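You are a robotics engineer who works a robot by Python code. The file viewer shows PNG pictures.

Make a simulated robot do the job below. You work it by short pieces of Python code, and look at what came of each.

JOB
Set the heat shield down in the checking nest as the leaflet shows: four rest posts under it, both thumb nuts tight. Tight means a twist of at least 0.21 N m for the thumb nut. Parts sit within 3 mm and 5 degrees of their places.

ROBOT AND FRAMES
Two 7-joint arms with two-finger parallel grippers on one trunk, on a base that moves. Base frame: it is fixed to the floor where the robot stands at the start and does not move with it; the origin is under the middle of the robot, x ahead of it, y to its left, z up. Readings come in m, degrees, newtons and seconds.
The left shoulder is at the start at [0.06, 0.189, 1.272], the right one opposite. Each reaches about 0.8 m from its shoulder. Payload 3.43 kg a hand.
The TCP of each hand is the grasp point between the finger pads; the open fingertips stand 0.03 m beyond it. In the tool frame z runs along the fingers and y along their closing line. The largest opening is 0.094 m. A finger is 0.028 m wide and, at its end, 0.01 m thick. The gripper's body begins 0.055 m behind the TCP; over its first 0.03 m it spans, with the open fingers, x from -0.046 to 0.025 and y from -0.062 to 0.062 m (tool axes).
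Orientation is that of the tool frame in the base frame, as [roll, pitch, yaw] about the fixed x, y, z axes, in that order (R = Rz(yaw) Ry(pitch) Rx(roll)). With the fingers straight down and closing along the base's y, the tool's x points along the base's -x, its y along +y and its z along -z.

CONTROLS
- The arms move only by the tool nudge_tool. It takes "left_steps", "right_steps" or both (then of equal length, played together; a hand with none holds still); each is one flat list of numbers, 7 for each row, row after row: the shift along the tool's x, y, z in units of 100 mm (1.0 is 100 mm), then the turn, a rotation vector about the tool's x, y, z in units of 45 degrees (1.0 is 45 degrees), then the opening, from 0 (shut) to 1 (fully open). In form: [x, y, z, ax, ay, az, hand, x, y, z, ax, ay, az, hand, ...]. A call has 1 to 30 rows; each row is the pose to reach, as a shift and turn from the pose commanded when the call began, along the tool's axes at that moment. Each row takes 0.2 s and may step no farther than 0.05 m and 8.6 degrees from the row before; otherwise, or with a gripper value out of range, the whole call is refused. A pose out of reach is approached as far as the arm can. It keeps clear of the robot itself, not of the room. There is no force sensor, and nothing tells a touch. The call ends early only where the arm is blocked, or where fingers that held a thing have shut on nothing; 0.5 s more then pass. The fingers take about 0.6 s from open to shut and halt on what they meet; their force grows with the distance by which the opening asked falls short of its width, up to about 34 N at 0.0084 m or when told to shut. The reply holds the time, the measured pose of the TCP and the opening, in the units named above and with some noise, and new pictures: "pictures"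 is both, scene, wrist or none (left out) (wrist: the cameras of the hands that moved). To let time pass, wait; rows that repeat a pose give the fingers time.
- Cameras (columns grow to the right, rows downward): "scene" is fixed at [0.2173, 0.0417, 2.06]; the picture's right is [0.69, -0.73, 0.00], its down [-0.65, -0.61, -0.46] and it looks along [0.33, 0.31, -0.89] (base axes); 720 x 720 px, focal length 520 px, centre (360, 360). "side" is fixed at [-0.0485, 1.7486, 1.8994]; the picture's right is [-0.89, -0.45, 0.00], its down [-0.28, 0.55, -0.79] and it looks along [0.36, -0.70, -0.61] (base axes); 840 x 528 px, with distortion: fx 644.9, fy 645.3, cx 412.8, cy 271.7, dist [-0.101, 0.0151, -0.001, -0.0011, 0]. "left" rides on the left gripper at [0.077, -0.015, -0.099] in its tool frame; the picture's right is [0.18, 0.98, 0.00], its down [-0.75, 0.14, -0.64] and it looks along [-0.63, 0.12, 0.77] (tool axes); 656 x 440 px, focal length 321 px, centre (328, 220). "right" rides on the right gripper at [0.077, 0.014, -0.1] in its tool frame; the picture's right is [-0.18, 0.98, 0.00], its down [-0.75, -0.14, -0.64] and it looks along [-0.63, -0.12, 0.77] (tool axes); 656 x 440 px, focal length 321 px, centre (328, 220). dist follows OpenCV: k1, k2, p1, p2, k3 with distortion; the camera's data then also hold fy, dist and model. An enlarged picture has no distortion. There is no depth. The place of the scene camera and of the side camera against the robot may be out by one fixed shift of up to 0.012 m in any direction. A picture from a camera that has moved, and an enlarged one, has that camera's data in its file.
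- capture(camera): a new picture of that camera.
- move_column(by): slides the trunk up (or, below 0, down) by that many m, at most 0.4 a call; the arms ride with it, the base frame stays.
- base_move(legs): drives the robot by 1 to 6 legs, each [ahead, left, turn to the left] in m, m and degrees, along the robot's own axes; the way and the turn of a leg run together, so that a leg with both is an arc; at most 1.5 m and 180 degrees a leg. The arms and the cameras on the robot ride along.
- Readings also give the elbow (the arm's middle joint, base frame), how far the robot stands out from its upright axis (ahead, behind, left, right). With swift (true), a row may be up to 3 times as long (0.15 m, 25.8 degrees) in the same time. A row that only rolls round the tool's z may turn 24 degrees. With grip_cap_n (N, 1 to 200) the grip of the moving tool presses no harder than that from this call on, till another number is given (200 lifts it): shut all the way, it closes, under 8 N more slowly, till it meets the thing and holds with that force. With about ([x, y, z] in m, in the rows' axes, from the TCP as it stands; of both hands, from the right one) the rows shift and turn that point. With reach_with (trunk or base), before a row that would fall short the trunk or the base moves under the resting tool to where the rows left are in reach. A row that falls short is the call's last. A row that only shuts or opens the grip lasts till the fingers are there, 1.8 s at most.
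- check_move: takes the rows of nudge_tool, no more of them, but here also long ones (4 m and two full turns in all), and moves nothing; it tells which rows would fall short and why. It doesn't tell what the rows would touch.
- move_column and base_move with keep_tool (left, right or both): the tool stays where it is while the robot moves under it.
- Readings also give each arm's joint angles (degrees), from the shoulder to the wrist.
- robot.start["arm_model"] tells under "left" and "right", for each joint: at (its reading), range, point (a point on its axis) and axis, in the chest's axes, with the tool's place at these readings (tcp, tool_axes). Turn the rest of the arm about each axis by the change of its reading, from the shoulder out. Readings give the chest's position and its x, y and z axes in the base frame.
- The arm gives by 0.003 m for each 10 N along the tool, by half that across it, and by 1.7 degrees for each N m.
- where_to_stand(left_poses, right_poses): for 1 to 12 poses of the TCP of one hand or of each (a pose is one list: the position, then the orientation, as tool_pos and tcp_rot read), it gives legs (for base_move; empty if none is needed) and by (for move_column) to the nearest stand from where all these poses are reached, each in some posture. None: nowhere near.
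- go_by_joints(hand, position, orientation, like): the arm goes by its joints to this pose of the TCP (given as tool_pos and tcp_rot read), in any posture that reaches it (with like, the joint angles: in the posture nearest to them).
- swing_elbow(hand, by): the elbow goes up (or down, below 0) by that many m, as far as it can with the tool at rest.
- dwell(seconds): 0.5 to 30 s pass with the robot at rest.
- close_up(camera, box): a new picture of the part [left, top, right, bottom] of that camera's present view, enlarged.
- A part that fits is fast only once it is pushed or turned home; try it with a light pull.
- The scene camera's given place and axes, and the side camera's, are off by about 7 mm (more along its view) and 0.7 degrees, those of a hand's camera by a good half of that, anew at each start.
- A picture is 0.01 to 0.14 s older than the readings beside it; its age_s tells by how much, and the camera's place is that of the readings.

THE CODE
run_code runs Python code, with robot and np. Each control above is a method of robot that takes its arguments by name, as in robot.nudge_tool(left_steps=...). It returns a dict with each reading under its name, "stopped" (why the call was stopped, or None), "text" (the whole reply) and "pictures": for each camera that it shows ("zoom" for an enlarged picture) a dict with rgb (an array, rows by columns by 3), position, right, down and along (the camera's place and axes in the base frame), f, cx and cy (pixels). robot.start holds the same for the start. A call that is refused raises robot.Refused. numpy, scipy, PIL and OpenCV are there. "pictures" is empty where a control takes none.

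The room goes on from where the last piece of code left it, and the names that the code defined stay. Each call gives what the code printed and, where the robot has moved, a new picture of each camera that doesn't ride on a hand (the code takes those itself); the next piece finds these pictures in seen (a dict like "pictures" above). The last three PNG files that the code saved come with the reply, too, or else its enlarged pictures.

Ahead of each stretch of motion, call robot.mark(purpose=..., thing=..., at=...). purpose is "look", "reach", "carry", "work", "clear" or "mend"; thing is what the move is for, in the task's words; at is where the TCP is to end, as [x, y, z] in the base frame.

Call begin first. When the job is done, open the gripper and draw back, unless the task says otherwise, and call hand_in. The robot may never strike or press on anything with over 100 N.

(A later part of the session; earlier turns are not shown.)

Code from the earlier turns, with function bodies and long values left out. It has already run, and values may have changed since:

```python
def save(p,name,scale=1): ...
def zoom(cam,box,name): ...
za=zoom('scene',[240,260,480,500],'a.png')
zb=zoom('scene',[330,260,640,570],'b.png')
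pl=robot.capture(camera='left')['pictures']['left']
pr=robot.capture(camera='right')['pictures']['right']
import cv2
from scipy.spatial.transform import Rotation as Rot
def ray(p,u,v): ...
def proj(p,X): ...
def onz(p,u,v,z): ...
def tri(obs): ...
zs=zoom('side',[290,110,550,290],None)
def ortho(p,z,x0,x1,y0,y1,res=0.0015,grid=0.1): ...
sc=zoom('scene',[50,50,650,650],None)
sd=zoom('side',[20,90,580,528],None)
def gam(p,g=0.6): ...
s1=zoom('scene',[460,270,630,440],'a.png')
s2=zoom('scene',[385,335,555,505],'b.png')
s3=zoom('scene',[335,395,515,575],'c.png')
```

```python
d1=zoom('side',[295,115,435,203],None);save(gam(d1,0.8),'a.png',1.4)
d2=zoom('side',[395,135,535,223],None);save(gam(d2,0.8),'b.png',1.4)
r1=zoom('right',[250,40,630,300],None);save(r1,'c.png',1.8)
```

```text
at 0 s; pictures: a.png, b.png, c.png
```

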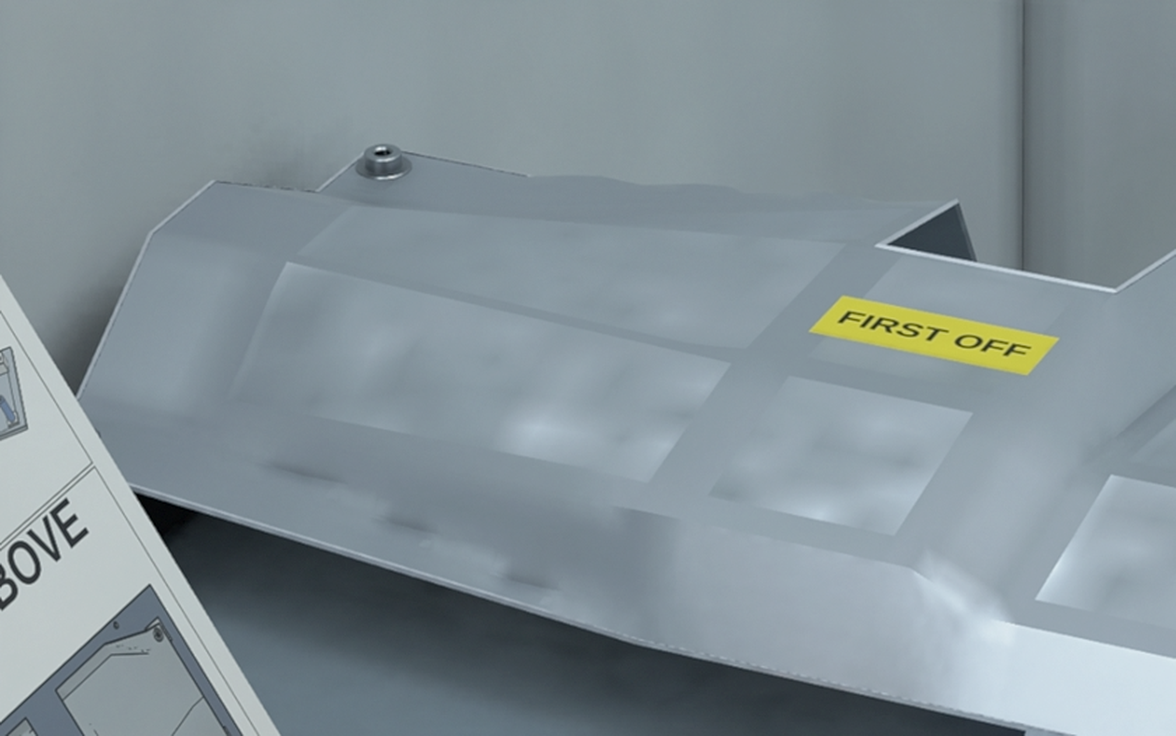

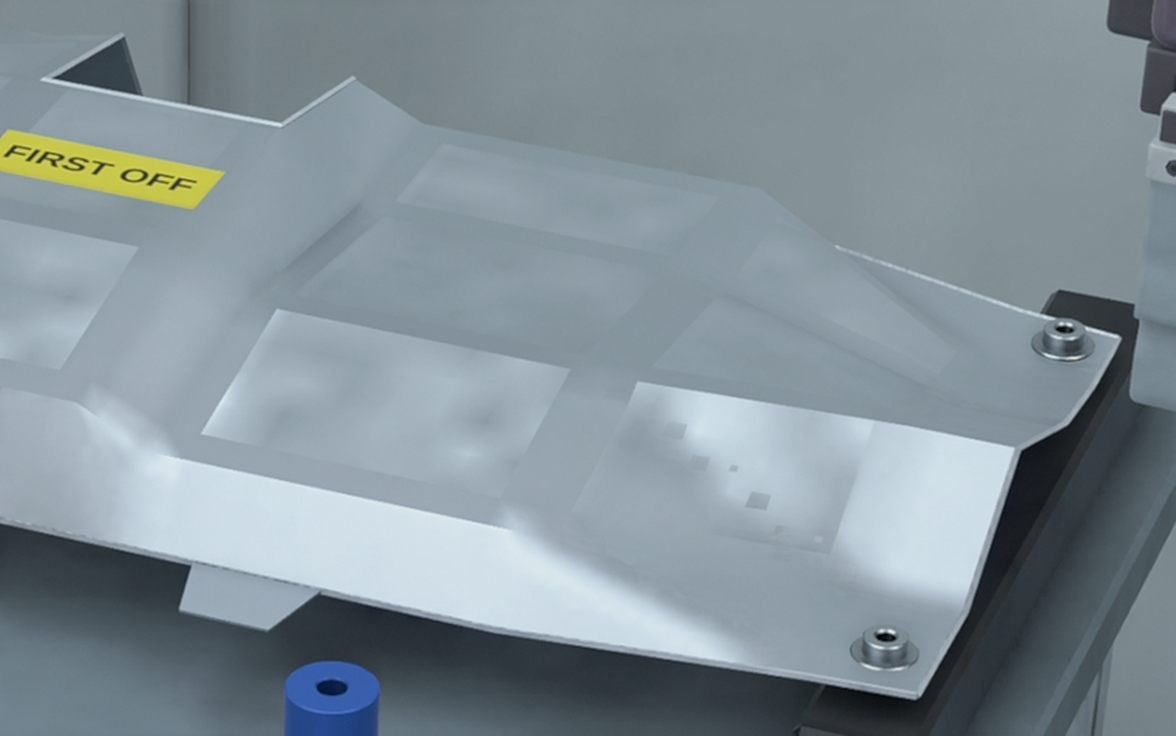

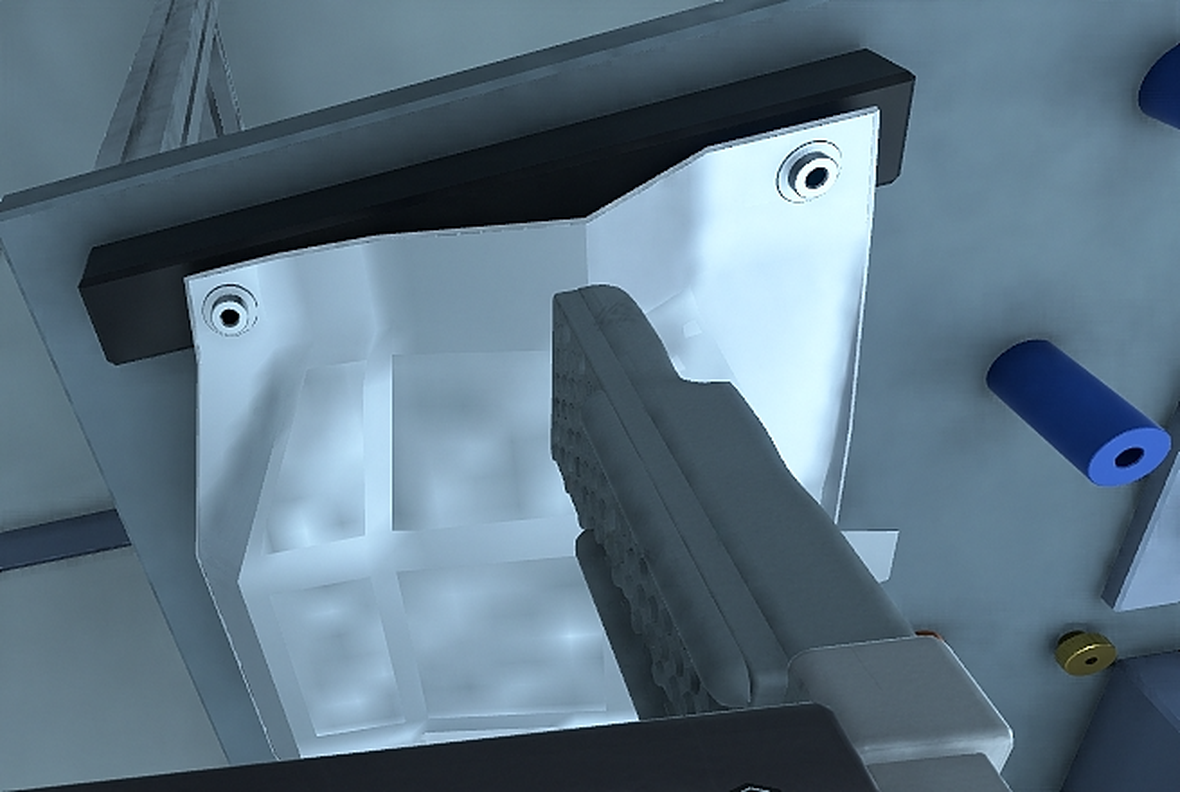

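```python
k=1.4;m=1.8
SP={
'cut_in_far':[(s1,306,504),(d1,877/k,245/k)],
'cut_in_near':[(s1,212,639),(d1,1115/k,292/k)],
'cut_out_far':[(s1,424,598),(d1,958/k,202/k)],
'cut_out_near':[(s2,650,461),(d2,354/k,78/k)],
'sl_farR':[(s1,629.5,294),(d1,383/k,151/k)],
'crown_farL':[(s1,416,103),(d1,151/k,232/k)],
'crown_farR':[(s1,494,147),(d1,216/k,181/k)],
'tab_tip_far':[(s2,68,223),(d2,180/k,610/k)],
'tab_tip_near':[(s2,32,265),(d2,268/k,629/k)],
'tab_root_far':[(s2,119,245),(d2,192/k,565/k)],
'tab_root_near':[(s2,68,306),(d2,319/k,593/k)],
'lab1':[(s2,500,157),(d1,809/k,331/k)],
'lab2':[(s2,548,188),(d1,843/k,295/k)],
'lab3':[(s2,463,308),(d1,1059/k,338/k)],
'lab4':[(s2,413,275),(d1,1028/k,375/k)],
'sl_nearL':[(s3,101.5,338),(d2,885/k,635/k)],
'corner_nearL':[(s3,51,342),(d2,919/k,695/k)],
'crown_nearL':[(s3,219,460),(d2,1017/k,448/k)],
'step_topL':[(s2,225,157),(d1,912/k,568/k)],
'step_botL':[(s2,175,225),(d1,1010/k,622/k)],
'lowtopL':[(s2,42,395),(d2,510/k,527/k)],
'lowtopR':[(s3,648,445),(d2,760/k,188/k)],
'edge_kinkL':[(s2,272,57),(d1,630/k,641/k)],
}
for n,o in SP.items(): print(n,*tri(o))
print('sl_nearR',tri([(d2,1064/k,326/k),(r1,230/m,317/m)]))
print('sl_nearL',tri([(d2,885/k,635/k),(r1,817/m,177/m)]))
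print('crown_nearL',tri([(d2,1017/k,448/k),(r1,587/m,220/m)]))
print('crown_nearR',tri([(d2,1068/k,424/k),(r1,378/m,236/m)]))
print('corner_nearR',tri([(d2,1119/k,336/k),(r1,186/m,277/m)]))
print('sl_farL',onz(s1,255,72,0.903))
print('or2',onz(za,628,58,0.90))
```

```text
cut_in_far [0.8463 0.0877 0.9525] [0.0026 0.0026]
cut_in_near [0.7477 0.0787 0.9509] [0.0023 0.0023]
cut_out_far [0.8525 0.009  0.9355] [0.0037 0.0037]
cut_out_near [0.754  0.0004 0.9348] [0.003 0.003]
sl_farR [1.1149 0.0279 0.9097] [0.0049 0.0049]
crown_farL [1.1151 0.1929 0.9454] [0.0041 0.0041]
crown_farR [1.1201 0.1409 0.9443] [0.0051 0.0051]
tab_tip_far [0.664  0.3262 0.8946] [0.0001 0.0001]
tab_tip_near [0.6303 0.3238 0.8949] [0.0005 0.0005]
tab_root_far [0.6743 0.296  0.8935] [0.0001 0.0001]
tab_root_near [0.6258 0.2924 0.8935] [0.0002 0.0002]
lab1 [0.8352 0.163  0.953 ] [0.0022 0.0022]
lab2 [0.8374 0.1322 0.9535] [0.0025 0.0025]
lab3 [0.749  0.1237 0.9518] [0.0019 0.0019]
lab4 [0.7461 0.1551 0.9517] [0.0017 0.0017]
sl_nearL [0.4314 0.2419 0.9028] [0.002 0.002]
corner_nearL [0.4111 0.2621 0.8961] [0.0017 0.0017]
crown_nearL [0.4212 0.1468 0.9303] [0.0012 0.0012]
step_topL [0.7343 0.2771 0.9372] [0.0047 0.0047]
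step_botL [0.6928 0.2744 0.9224] [0.001 0.001]
lowtopL [0.5671 0.2623 0.9207] [0.0001 0.0001]
lowtopR [ 0.5856 -0.0152  0.9184] [0.0016 0.0016]
edge_kinkL [0.8296 0.3091 0.8956] [0.0002 0.0002]
sl_nearR (array([0.4532, 0.0107, 0.9063]), array([0.004, 0.004]))
sl_nearL (array([0.4369, 0.2435, 0.9058]), array([0.0043, 0.0043]))
crown_nearL (array([0.4254, 0.1497, 0.9339]), array([0.0043, 0.0043]))
crown_nearR (array([0.4295, 0.0756, 0.9042]), array([0.0048, 0.0048]))
corner_nearR (array([ 0.4359, -0.0049,  0.8983]), array([0.0039, 0.0039]))
sl_farL [1.1042 0.2874 0.903 ]
or2 [0.9944 0.4429 0.9   ]
at 0 s; pictures: none, as the robot has not moved
```

```python
r=robot.capture(camera='left')
print(r.keys(),r['text'])
for i in range(5):
    r=robot.capture(camera='left');p=r['pictures']['left'];print(p['position'],p['along'],p['right'],r.get('left_tool_pos'))
b1=zoom('side',[480,200,800,500],'a.png')
b2=zoom('scene',[100,420,460,720],'b.png')
b3=zoom('side',[500,0,820,250],'c.png')
print(robot.check_move(left_steps=[0,0,0.5,0,0,0,1]))
```

```text
dict_keys(['stopped', 'text', 'taken', 'pictures']) taken
[0.2169 0.3626 1.2604] [ 0.6301  0.1166 -0.7677] [-0.1832  0.9831 -0.001 ] None
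[0.2169 0.3626 1.2604] [ 0.6301  0.1166 -0.7677] [-0.1832  0.9831 -0.001 ] None
[0.2169 0.3626 1.2604] [ 0.6301  0.1166 -0.7677] [-0.1832  0.9831 -0.001 ] None
[0.2169 0.3626 1.2604] [ 0.6301  0.1166 -0.7677] [-0.1832  0.9831 -0.001 ] None
[0.2169 0.3626 1.2604] [ 0.6301  0.1166 -0.7677] [-0.1832  0.9831 -0.001 ] None
{'stopped': None, 'text': 'every row is in reach', 'every row is in reach': '', 'pictures': {}}
at 0 s; pictures: scene, side, a.png, b.png, c.png
```

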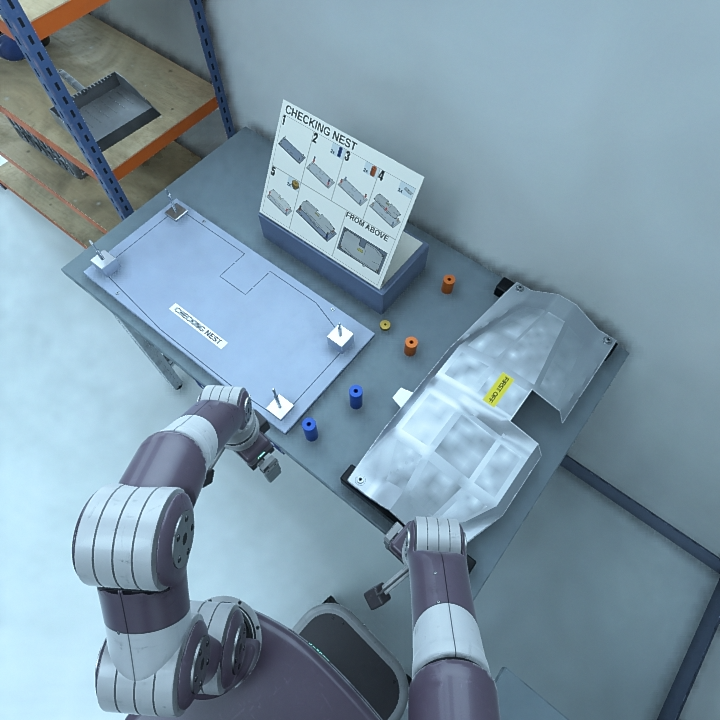

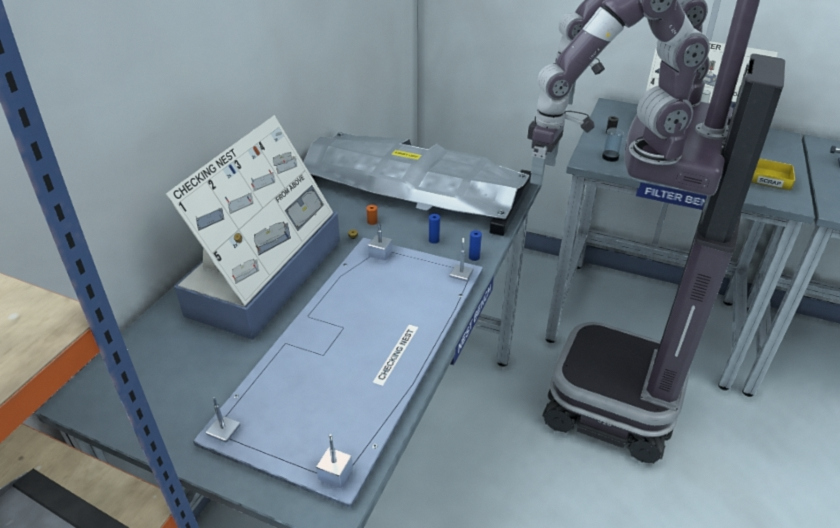

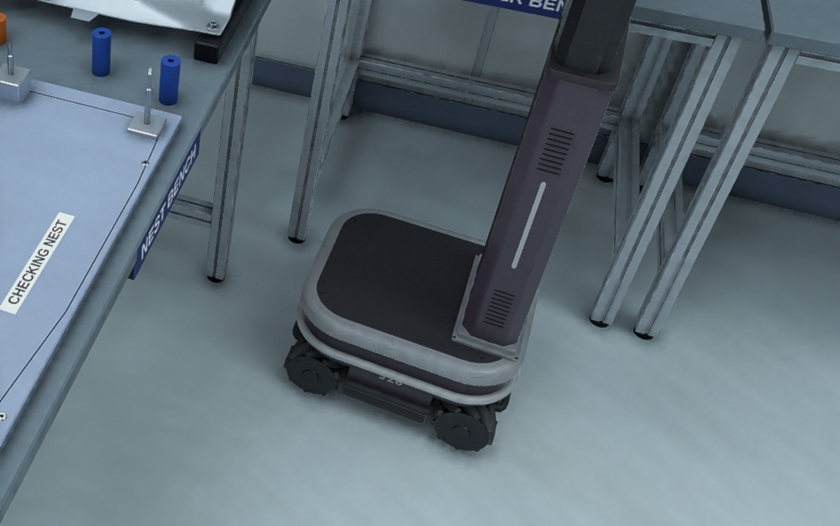

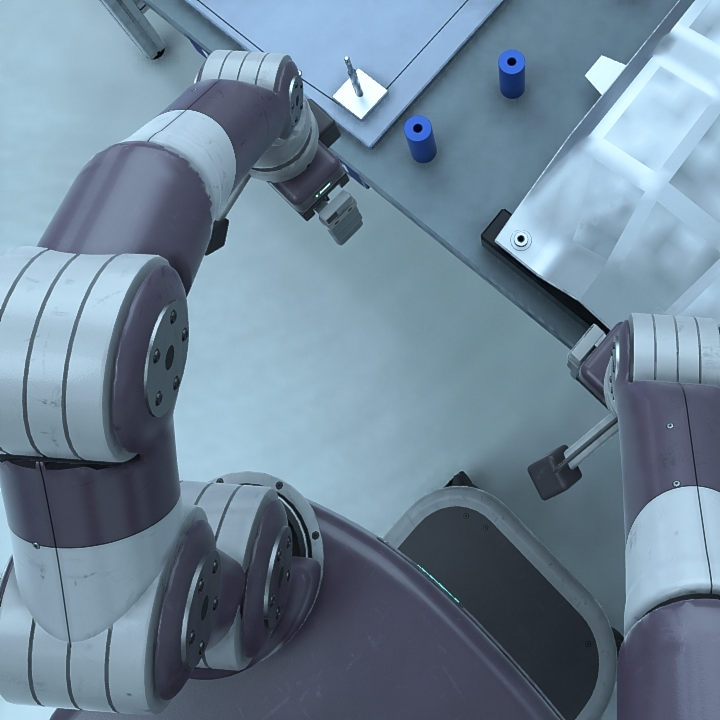

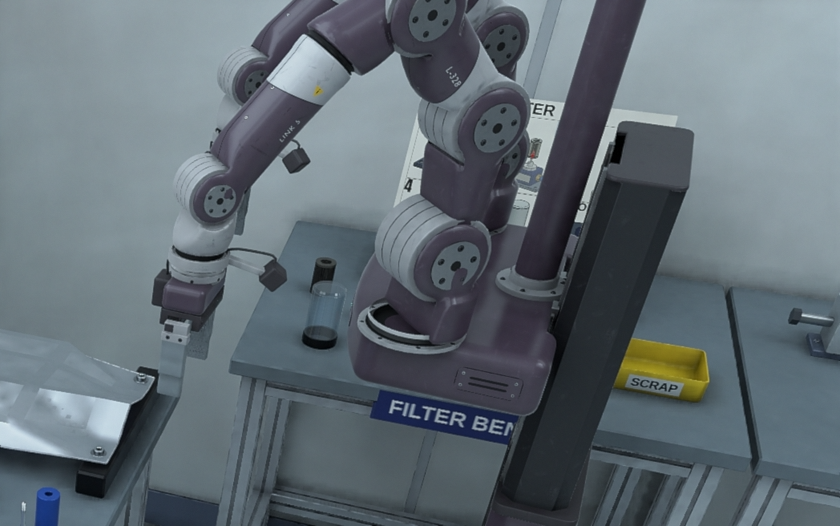

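```python
print('leg FR',onz(b1,215,279,0),onz(pl,293/1.5,20/1.5,0),onz(pr,464/1.5,36/1.5,0))
print('leg FL',onz(b2,158,53,0),onz(pl,846/1.5,95/1.5,0))
print('filter leg',onz(b1,296,239,0),onz(b1,599,322,0))
print('filter corner',onz(pr,228/1.5,130/1.5,0.85),onz(b3,231,362,0.85),tri([(pr,228/1.5,130/1.5),(b3,231,362)]))
def ony(p,u,v,y):
    o,d=ray(p,u,v);return o+d*(y-o[1])/d[1]
def onx(p,u,v,x):
    o,d=ray(p,u,v);return o+d*(x-o[0])/d[0]
print('wheels',onz(b1,312,376,0.076),onz(b1,463,432,0.076))
print('base top',onz(b1,305,295,0.27),onz(b1,520,375,0.27),onz(b1,345,212,0.27))
print('chest',ony(b3,352,372,0.26),ony(b3,535,414,0.26),ony(b3,550,350,0.26),ony(b3,420,365,0.26))
print('column',ony(b3,505,505,0.05),ony(b3,580,515,0.05),ony(b3,610,180,0.05),ony(b3,685,190,0.05))
e1=zoom('scene',[80,180,200,300],'a.png')
e2=zoom('side',[190,385,370,498],'b.png')
e3=zoom('side',[355,215,495,303],'c.png')
```

```text
leg FR [ 0.4554 -0.0417  0.    ] [ 0.4517 -0.0441  0.    ] [ 0.4486 -0.0466  0.    ]
leg FL [0.3479 1.2477 0.    ] [0.3649 1.2609 0.    ]
filter leg [ 0.3223 -0.265   0.    ] [-0.3888 -0.3173  0.    ]
filter corner [ 0.3635 -0.1997  0.85  ] [ 0.3559 -0.1953  0.85  ] (array([ 0.3607, -0.2018,  0.8467]), array([0.0034, 0.0034]))
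wheels [0.1515 0.2023 0.076 ] [-0.1612  0.2017  0.076 ]
base top [0.2036 0.1716 0.27  ] [-0.2207  0.1856  0.27  ] [ 0.1983 -0.1117  0.27  ]
chest [0.1106 0.26   1.1192] [-0.1043  0.26    1.1172] [-0.0973  0.26    1.2003] [0.0351 0.26   1.1478]
column [-0.1136  0.05    0.857 ] [-0.209   0.05    0.8704] [-0.1068  0.05    1.3301] [-0.1875  0.05    1.3321]
at 0 s; pictures: a.png, b.png, c.png
```

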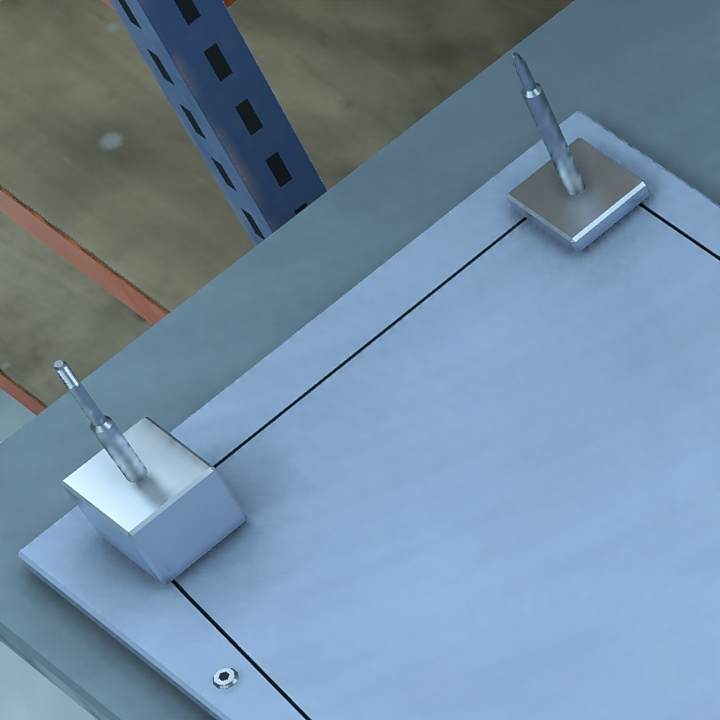

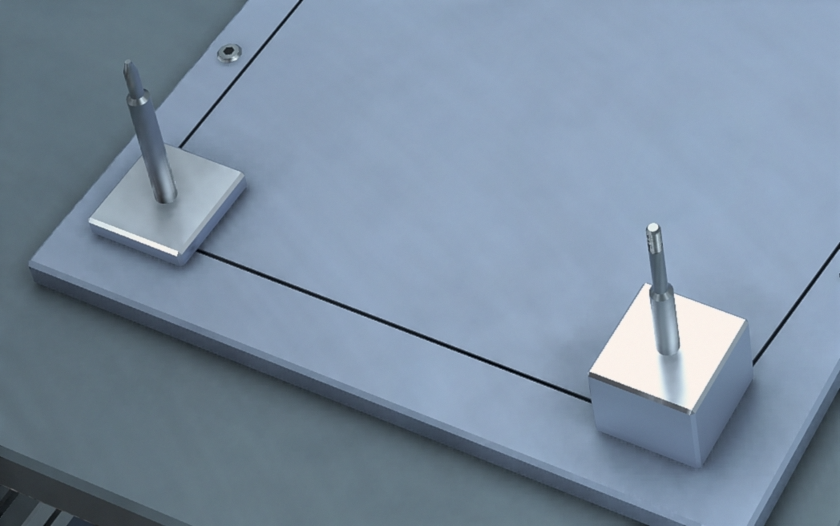

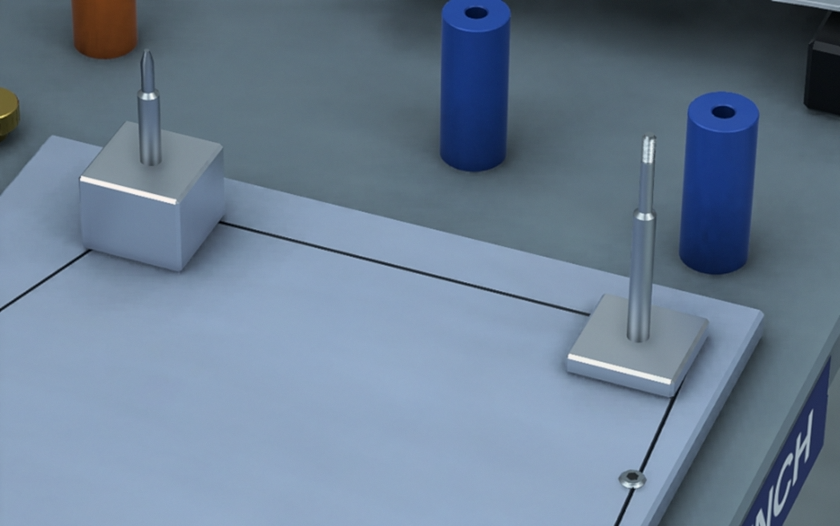

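```python
print('NL tip',tri([(e1,60,364),(e2,654,228)]))
print('NL base',tri([(e1,137,474),(e2,667.5,346)]))
print('NL sh',tri([(e1,101.5,427),(e2,661.5,292)]))
print('FL tip',tri([(e1,516,55),(e2,127.5,62)]))
print('FL base',tri([(e1,575,187),(e2,166,195)]))
print('FL sh',tri([(e1,532,93),(e2,139,100)]))
print('plate NL',tri([(e1,20,553),(robot.start['pictures']['side'],351,503)]))
print('plate FL',tri([(e1,577,112),(e2,29,264)]))
e4=zoom('scene',[255,330,375,450],'a.png')
e5=zoom('scene',[315,260,435,380],'b.png')
e6=zoom('scene',[370,255,490,375],'c.png')
AM=robot.start['arm_model']
for h in AM:
    P=np.array(AM[h]['point']);print(np.linalg.norm(np.diff(np.vstack([P,AM[h]['tcp']]),axis=0),axis=1))
```

```text
NL tip (array([0.3916, 1.1836, 0.9845]), array([0.0082, 0.0082]))
NL base (array([0.3919, 1.1833, 0.9079]), array([0.0087, 0.0087]))
NL sh (array([0.3913, 1.1831, 0.9431]), array([0.0091, 0.0091]))
FL tip (array([0.6448, 1.203 , 0.9694]), array([0.006, 0.006]))
FL base (array([0.645 , 1.2026, 0.8815]), array([0.006, 0.006]))
FL sh (array([0.6445, 1.2029, 0.9453]), array([0.006, 0.006]))
plate NL (array([0.3338, 1.2226, 0.8683]), array([0.0091, 0.0091]))
plate FL (array([0.6805, 1.2529, 0.8709]), array([0.0061, 0.0061]))
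[0.1    0.1588 0.1625 0.0933 0.1838 0.07   0.135 ]
[0.1    0.1587 0.1625 0.0931 0.184  0.07   0.135 ]
at 0 s; pictures: a.png, b.png, c.png
```

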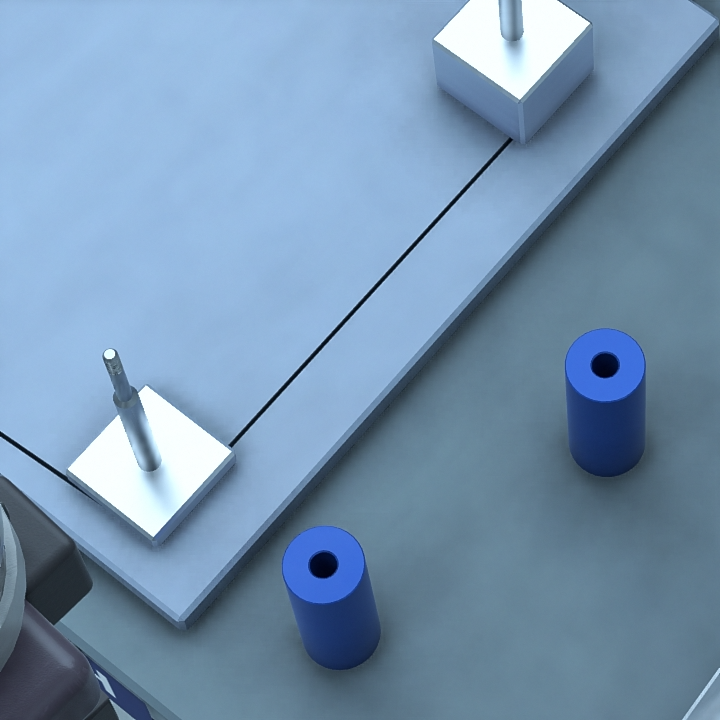

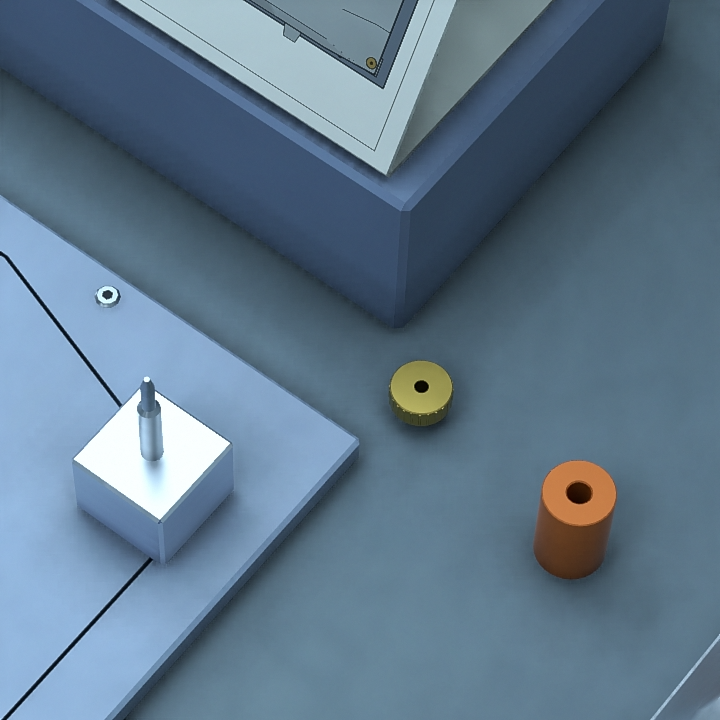

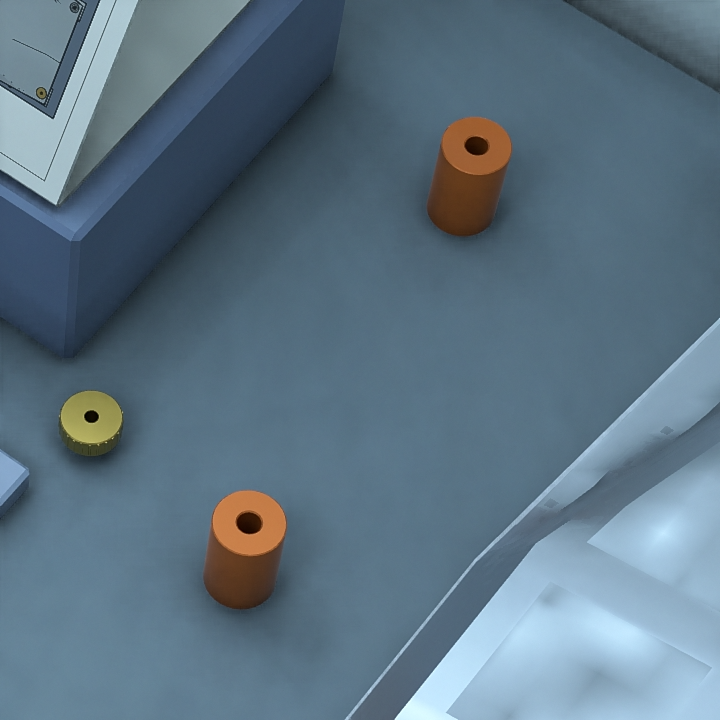

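```python
l1=zoom('left',[270,135,490,290],'a.png')
l2=zoom('left',[470,190,656,330],'b.png')
r2=zoom('right',[480,70,656,280],'c.png')
save(l1,'a.png',2);save(l2,'b.png',2);save(r2,'c.png',2)
```

```text
at 0 s; pictures: a.png, b.png, c.png
```

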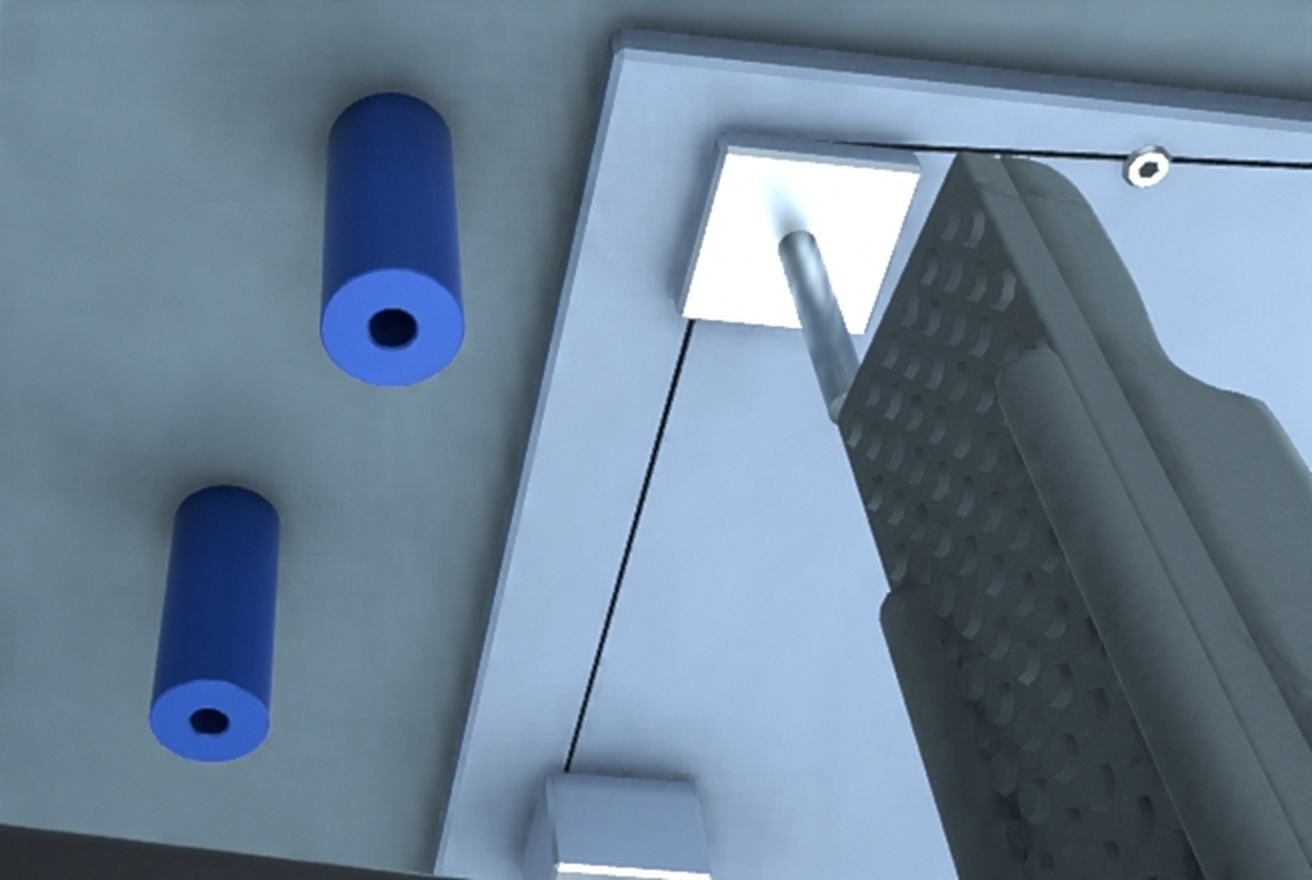

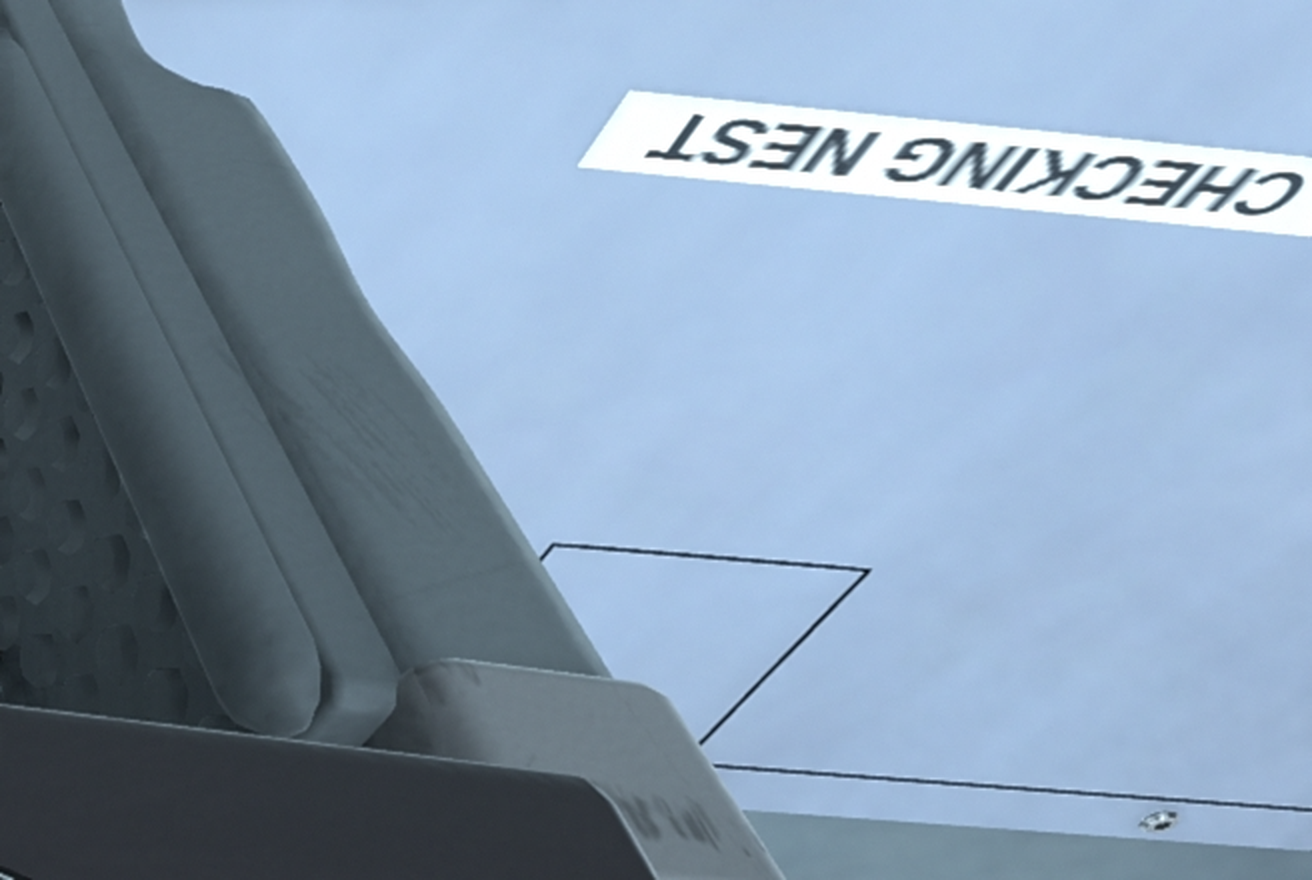

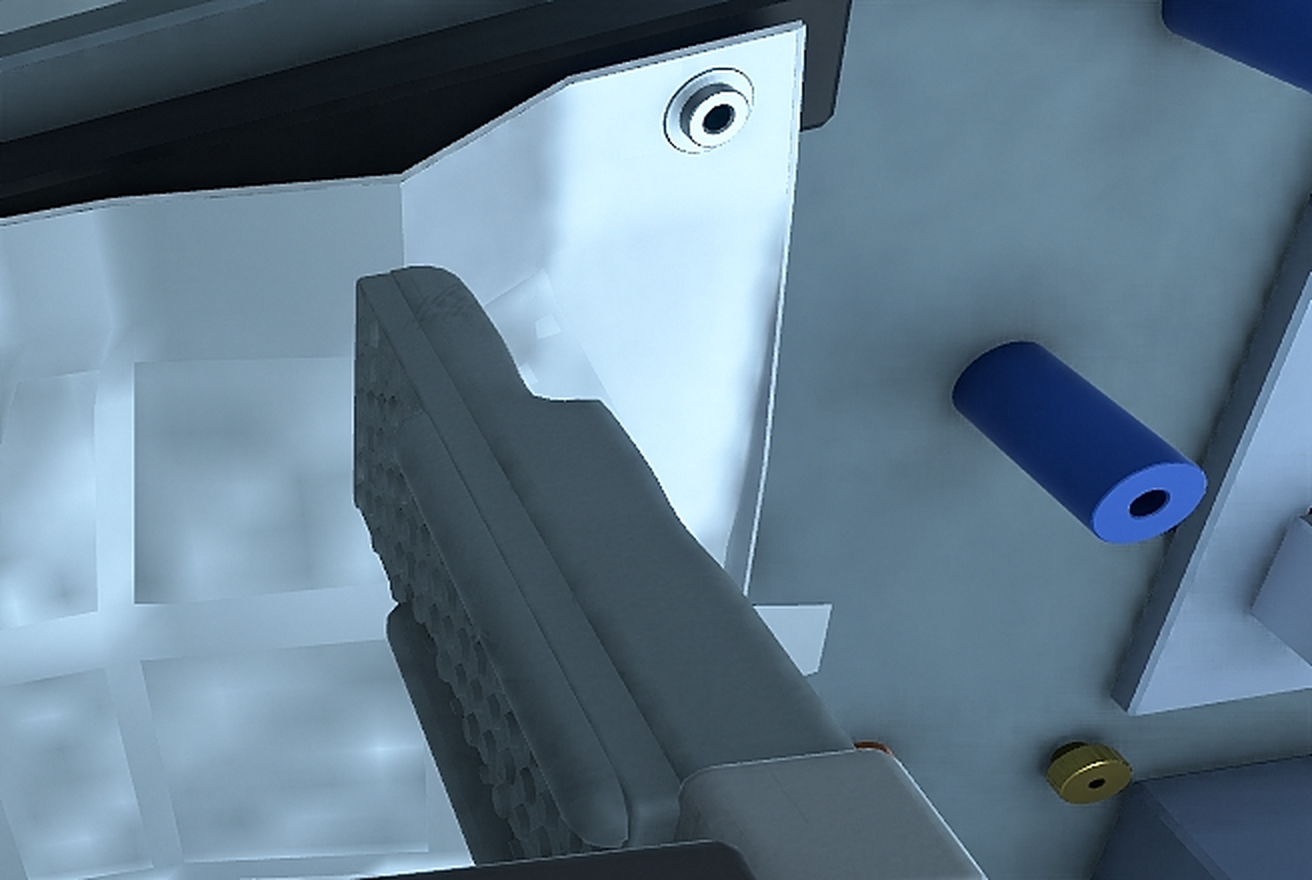

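```python
e7=zoom('scene',[160,240,280,360],'a.png')
e8=zoom('side',[270,300,430,400],'b.png')
```

```text
at 0 s; pictures: a.png, b.png
```

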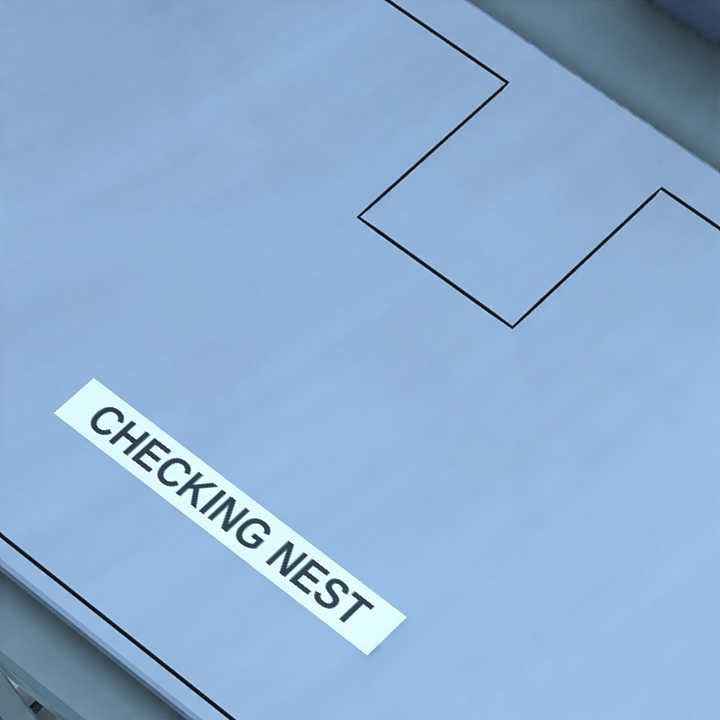

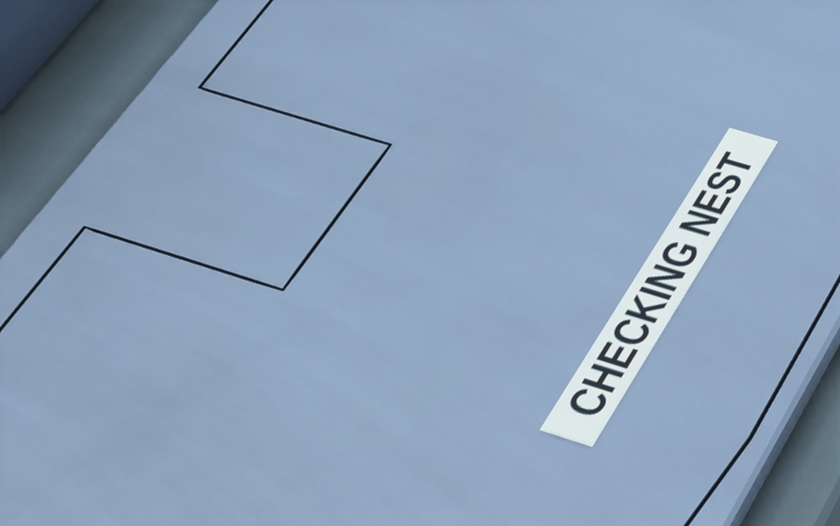

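```python
from scipy.optimize import least_squares
from scipy.sparse import lil_matrix
OBS=[]  # (name, cam, pic, u, v, sigma)
def tag(cam,*ps):
    for p in ps: p['cam']=cam
tag('scene',za,zb,s1,s2,s3,e1,e4,e5,e6,e7,b2);tag('side',zs,d1,d2,e2,e3,e8,b1,b3);tag('left',pl,l1,l2);tag('right',pr,r1,r2)
def add(name,*os,sig=1.0):
    for o in os: OBS.append((name,o[0],float(o[1]),float(o[2]),sig))
for n in ['cut_in_far','cut_in_near','cut_out_far','cut_out_near','sl_farR','crown_farL','crown_farR','tab_tip_far','tab_tip_near','tab_root_far','tab_root_near','lab1','lab2','lab3','lab4','sl_nearL','corner_nearL','crown_nearL']:
    add(n,*SP[n],sig=1.0 if n.startswith(('lab','sl')) else 2)
add('sl_nearL',(r2,719/2,118/2));add('crown_nearL',(r2,402/2,180/2),sig=2)
add('sl_nearR',(d2,1064/1.4,326/1.4),(r1,230/1.8,317/1.8))
add('sl_farL',(s1,255,72))
add('tab_tip_near',(r2,831/2,604/2),sig=2)
add('blue1',(e4,323.5,564.5),(e3,723,112),(l1,393/2,328/2))
add('blue2',(e4,605,364.5),(e3,476.5,12.5),(l1,210/2,720/2),(r2,1148/2,502.5/2))
add('or1',(e5,579.5,492.5),(zs,280,287))
add('or2',(e6,476.5,145.5))
add('nut1',(e5,421.5,386.5),(zs,225,358),(r2,1097/2,783/2))
add('NRtip',(e4,110,354.5),(e3,649.5,138))
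add('FRtip',(e5,147,379.5),(e3,147,51))
add('NLtip',(e1,60,364),(e2,654,228))
add('FLtip',(e1,516,55),(e2,127.5,62))
add('NRbase',(e4,150,461),(e3,638,336),(l1,797/2,246/2),sig=2)
add('FRbase',(e5,152,452),(e3,151,159.5),sig=2)
add('NLbase',(e1,137,474),(e2,667.5,346),sig=2)
add('FLbase',(e1,575,187),(e2,166,195),sig=2)
add('scrNR',(e3,632,478),(l1,1149/2,170/2))
add('scrFR',(e5,107,294.5),(zs,201.5,452))
add('scrFL',(e2,228.5,51),(l2,1159/2,823/2),sig=1.5)
add('scrNL',(e1,224,677))
add('nA',(e7,508,82.5),(e8,85,227))
add('nB',(e7,358.5,217),(e8,283,290),(l2,870/2,570/2))
add('nC',(e7,512.5,327.5),(e8,391,144.5),(l2,554/2,545/2))
add('nD',(e7,661.5,188),(e8,200,87.5))
add('wA',(e7,94,378),(e8,540,430.5))
add('wB',(e7,53.5,413),(e8,592,446.5))
add('wC',(e7,367,655),(e8,778,141.5),(l2,630/2,90.5/2))
add('wD',(e7,406.5,617),(e8,729.5,128),(l2,578/2,167/2))
SAMEZ=[['nA','nB','nC','nD'],['wA','wB','wC','wD'],['scrNR','scrFR','scrFL','scrNL'],['NRtip','NLtip'],['FRtip','FLtip'],['NRbase','FLbase'],['FRbase','NLbase'],['blue1','blue2'],['or1','or2'],['sl_nearL','sl_nearR','sl_farL','sl_farR']]
SAMEXY=[[a+'tip',a+'base'] for a in ['NR','FR','NL','FL']]
def Rc(p):
    M=np.stack([p['right'],p['down'],p['along']],1);U,_,V=np.linalg.svd(M);return U@V
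def vkey(p): return (p['cam'],)+tuple(np.round(p['position'],4))+tuple(np.round(p['along'],4))
CAMS=['scene','side','left','right']
def bundle(verbose=True):
    names=sorted({o[0] for o in OBS});ni={n:i for i,n in enumerate(names)}
    views={}
    for o in OBS: views.setdefault(vkey(o[1]),o[1])
    vk=list(views);vi={k:i for i,k in enumerate(vk)}
    X0=[]
    for n in names:
        os=[(o[1],o[2],o[3]) for o in OBS if o[0]==n]
        X0.append(PT[n] if n in PT else (tri(os)[0] if len({vkey(o[0]) for o in os})>1 else onz(*os[0],0.9)))
    nv=len(vk)
    VP=np.array([views[k]['position'] for k in vk]);VR=np.array([Rc(views[k]) for k in vk]);VC=np.array([CAMS.index(k[0]) for k in vk])
    oi=np.array([ni[o[0]] for o in OBS]);ov=np.array([vi[vkey(o[1])] for o in OBS])
    oxy=np.array([[(o[2]-o[1]['cx'])/o[1]['f'],(o[3]-o[1]['cy'])/o[1]['f']] for o in OBS]);ow=np.array([o[1]['f']/o[4] for o in OBS])
    sm=np.array([[.006,.006,.009]+[np.radians(.5)]*3]*2+[[.003,.003,.004]+[np.radians(.3)]*3]*2)
    sv=np.array([.0006]*3+[np.radians(.1)]*3)
    def unpack(x):
        m=x[:24].reshape(4,6)*sm;v=x[24:24+6*nv].reshape(nv,6)*sv;X=x[24+6*nv:].reshape(-1,3)*1e-3
        d=m[VC]+v
        P=VP+np.einsum('nij,nj->ni',VR,d[:,:3]);R=VR@Rot.from_rotvec(d[:,3:]).as_matrix()
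        return m,P,R,X
    def res(x):
        m,P,R,X=unpack(x)
        c=np.einsum('nji,nj->ni',R[ov],X[oi]-P[ov])
        r=[((c[:,:2]/c[:,2:]-oxy)*ow[:,None]).ravel(),x[:24+6*nv]]
        for g in SAMEZ:
            z=X[[ni[n] for n in g if n in ni],2];r.append((z-z.mean())/1e-4)
        for a,b in SAMEXY: r.append((X[ni[a],:2]-X[ni[b],:2])/1e-4)
        return np.concatenate(r)
    s=least_squares(res,np.concatenate([np.zeros(24+6*nv),np.ravel(X0)*1e3]))
    m,P,R,X=unpack(s.x)
    for n in names: PT[n]=X[ni[n]]
    for i,c in enumerate(CAMS): MOUNT[c]=m[i]
    for k in vk: VIEW[k]=(P[vi[k]],R[vi[k]])
    rr=s.fun[:2*len(OBS)].reshape(-1,2)
    if verbose:
        print('rms',rr.std())
        for o,r in zip(OBS,rr):
            if np.abs(r).max()>2: print('  out',o[0],o[1]['cam'],r)
        for c in CAMS: print(c,MOUNT[c][:3]*1e3,np.degrees(MOUNT[c][3:]))
PT={};MOUNT={};VIEW={}
bundle()
for n in PT: print(n,PT[n])
```

```text
rms 0.2449843557711298
scene [ 3.0013 -2.7613 11.2129] [0.0275 0.2084 0.7699]
side [ 1.363  -3.4056 -6.5149] [ 0.0191 -0.1128 -0.0681]
left [0.0832 0.4989 2.8023] [-0.081 -0.124 -0.26 ]
right [-0.9257 -1.3789 -3.3652] [ 0.1312 -0.1149 -0.2096]
FLbase [0.6609 1.1981 0.8747]
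FLtip [0.6609 1.1981 0.9633]
FRbase [0.6728 0.5297 0.9044]
FRtip [0.6728 0.5297 0.9633]
NLbase [0.405  1.1799 0.9044]
NLtip [0.405  1.1799 0.9805]
NRbase [0.4398 0.5125 0.8747]
NRtip [0.4398 0.5125 0.9805]
blue1 [0.4455 0.411  0.9294]
blue2 [0.5787 0.3884 0.9294]
corner_nearL [0.4154 0.2623 0.9016]
crown_farL [1.1216 0.186  0.9437]
crown_farR [1.126  0.1342 0.9427]
crown_nearL [0.4246 0.1482 0.9369]
cut_in_far [0.8491 0.0847 0.9549]
cut_in_near [0.75   0.077  0.9545]
cut_out_far [0.8545 0.0069 0.9382]
cut_out_near [ 0.7555 -0.0003  0.9389]
lab1 [0.8388 0.1594 0.955 ]
lab2 [0.8406 0.1289 0.9557]
lab3 [0.7518 0.1215 0.9551]
lab4 [0.7493 0.1526 0.9548]
nA [0.6971 0.9343 0.865 ]
nB [0.5976 0.9268 0.865 ]
nC [0.6049 0.8272 0.865 ]
nD [0.7044 0.8345 0.865 ]
nut1 [0.7908 0.48   0.869 ]
or1 [0.782  0.385  0.9001]
or2 [0.9999 0.4348 0.9001]
scrFL [0.6966 1.114  0.8661]
scrFR [0.7328 0.6172 0.8661]
scrNL [0.3702 1.0904 0.8661]
scrNR [0.4073 0.5925 0.8661]
sl_farL [1.1015 0.2777 0.9086]
sl_farR [1.1194 0.0221 0.9086]
sl_nearL [0.4356 0.242  0.9086]
sl_nearR [0.4528 0.0089 0.9086]
tab_root_far [0.6789 0.293  0.8963]
tab_root_near [0.6303 0.2899 0.8968]
tab_tip_far [0.6689 0.323  0.8973]
tab_tip_near [0.6352 0.3208 0.8977]
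wA [0.458  0.9465 0.8651]
wB [0.4342 0.9448 0.8651]
wC [0.4488 0.7455 0.8651]
wD [0.4727 0.7474 0.8651]
at 0 s; pictures: none, as the robot has not moved
```

```python
def Rz(a): return Rot.from_euler('z',a,degrees=True).as_matrix()
def Ry(a): return Rot.from_euler('y',a,degrees=True).as_matrix()
def Rx(a): return Rot.from_euler('x',a,degrees=True).as_matrix()
def rodr(a,t):
    K=np.array([[0,-a[2],a[1]],[a[2],0,-a[0]],[-a[1],a[0],0]]);return np.eye(3)+np.sin(t)*K+(1-np.cos(t))*K@K
AMN={h:{k:np.array(v,float) for k,v in AM[h].items()} for h in AM}
for h in AMN:
    AMN[h]['axis']/=np.linalg.norm(AMN[h]['axis'],axis=1)[:,None]
def fk(h,q,chest=(np.zeros(3),np.eye(3)),full=False):
    m=AMN[h];R=chest[1].copy();t=np.array(chest[0],float);pts=[];axs=[]
    for i in range(7):
        p=m['point'][i];a=m['axis'][i]
        pts.append(R@p+t);axs.append(R@a)
        Q=rodr(a,np.radians(q[i]-m['at'][i]))
        t=t+R@(p-Q@p);R=R@Q
    P=R@m['tcp']+t;T=R@m['tool_axes'].T
    return (P,T,np.array(pts),np.array(axs)) if full else (P,T)
def ik(h,P,T,q0,chest,margin=2,iters=150,center=0.02):
    lo=AMN[h]['range'][:,0]+margin;hi=AMN[h]['range'][:,1]-margin
    q=np.clip(np.array(q0,float),lo,hi)
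    for it in range(iters):
        p,t,pts,axs=fk(h,q,chest,True)
        e=np.concatenate([P-p,0.25*Rot.from_matrix(T@t.T).as_rotvec()])
        if np.linalg.norm(e)<2e-4 and it>8: break
        J=np.vstack([np.cross(axs,p-pts).T,0.25*axs.T])
        free=np.ones(7,bool)
        u=(q-(lo+hi)/2)/((hi-lo)/2);g=-center*u**5*(it<8)
        for _ in range(3):
            Jf=J*free;Ji=Jf.T@np.linalg.inv(Jf@Jf.T+1e-4*np.eye(6))
            dq=Ji@e+(np.eye(7)-Ji@Jf)@(g*free)
            blk=((q<=lo+1e-6)&(dq<0))|((q>=hi-1e-6)&(dq>0))
            if not (blk&free).any(): break
            free&=~blk
        dq=np.degrees(dq);s=np.abs(dq).max()
        if s>12: dq*=12/s
        q=np.clip(q+dq,lo,hi)
    return q,np.linalg.norm(e)
def chest_at(x,y,hd,z=1.2725): return (np.array([x,y,z]),Rz(hd))
S=dict(robot.start)
def chest_now(): return (np.array(S['chest position']),np.array(S['chest axes']).T)
for h in ['left','right']:
    print(fk(h,S[h+'_joint angles'],chest_now())[0],S[h+'_tool_pos'])
TY=np.degrees(np.arctan2(*(PT['wC']-PT['wB'])[:2]*[1,-1]));print('table yaw',TY)
SY=np.degrees(np.arctan2(*(PT['cut_in_far']-PT['cut_in_near'])[[1,0]]));print('shield yaw',SY)
def rigid(A,B):
    A=np.array(A);B=np.array(B);a=A.mean(0);b=B.mean(0);U,_,V=np.linalg.svd((B-b).T@(A-a));R=U@np.diag([1,1,np.linalg.det(U@V)])@V
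    return R,b-R@a
SL=['sl_nearL','sl_nearR','sl_farL','sl_farR'];PN=['NR','FR','NL','FL']
Rn,tn=rigid([PT[s] for s in SL],[np.r_[PT[p+'tip'][:2],0.965] for p in PN])
print(Rot.from_matrix(Rn).as_euler('xyz',degrees=True),[Rn@PT[s]+tn-PT[p+'tip'] for s,p in zip(SL,PN)])
print(Rn@PT['cut_in_far']+tn,Rn@PT['cut_in_near']+tn)
def corr(p):
    q=dict(p);k=vkey(p)
    if k in VIEW: P,R=VIEW[k]
    else:
        m=MOUNT[p['cam']];R0=Rc(p);P=p['position']+R0@m[:3];R=R0@Rot.from_rotvec(m[3:]).as_matrix()
    q['position']=P;q['right'],q['down'],q['along']=R.T
    return q
sc0=robot.start['pictures']['scene'];sd0=robot.start['pictures']['side'];tag('scene',sc0);tag('side',sd0)
c0=corr(sc0);c1=corr(sd0)
for n,a,b in [('leaf TL',(283.5,99.5),(166.5,193.5)),('leaf TR',(424.5,177),(275.5,116)),('leaf BL',(259.5,212),(245,305.5)),('leaf BR',(379.5,289),(333,213)),('box FR top',(382.5,295),(338.5,213.5)),('box FL top',(258.5,214),(247,310))]:
    print(n,tri([(c0,*a),(c1,*b)]))
print('box FR bottom',onz(corr(e5),397,328,0.853),onz(corr(e5),665,42,0.853))
print('table',onz(c0,61.5,270,0.853),onz(c0,246,127,0.853),onz(c0,629,352,0.853),onz(corr(pr),366/1.5,166/1.5,0.853))
```

```text
[0.2926 0.3747 1.1632] [0.2946, 0.3757, 1.1609]
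[0.3465 0.0379 1.1882] [0.3481, 0.041, 1.1865]
table yaw 4.194696134808603
shield yaw 4.433421073910011
[ 0.0024  0.0003 89.9165] [array([-0.0001,  0.001 , -0.0155]), array([0.0002, 0.0007, 0.0017]), array([ 0.0001, -0.0004, -0.0155]), array([-0.0002, -0.0012,  0.0017])]
[0.5977 0.9267 1.0113] [0.6052 0.8277 1.0109]
leaf TL (array([0.9371, 0.9577, 1.2141]), array([0.0001, 0.0001]))
leaf TR (array([0.9669, 0.539 , 1.2134]), array([0.0017, 0.0017]))
leaf BL (array([0.7871, 0.9468, 0.9542]), array([0.0002, 0.0002]))
leaf BR (array([0.8191, 0.5291, 0.9535]), array([0.0004, 0.0004]))
box FR top (array([0.813 , 0.514 , 0.9459]), array([0.0018, 0.0018]))
box FL top (array([0.7828, 0.9494, 0.9456]), array([0.0014, 0.0014]))
box FR bottom [0.8142 0.5144 0.853 ] [1.0198 0.5267 0.853 ]
table [0.3104 1.2847 0.853 ] [1.0623 1.3428 0.853 ] [ 1.1653 -0.0375  0.853 ] [ 0.4112 -0.0929  0.853 ]
at 0 s; pictures: none, as the robot has not moved
```

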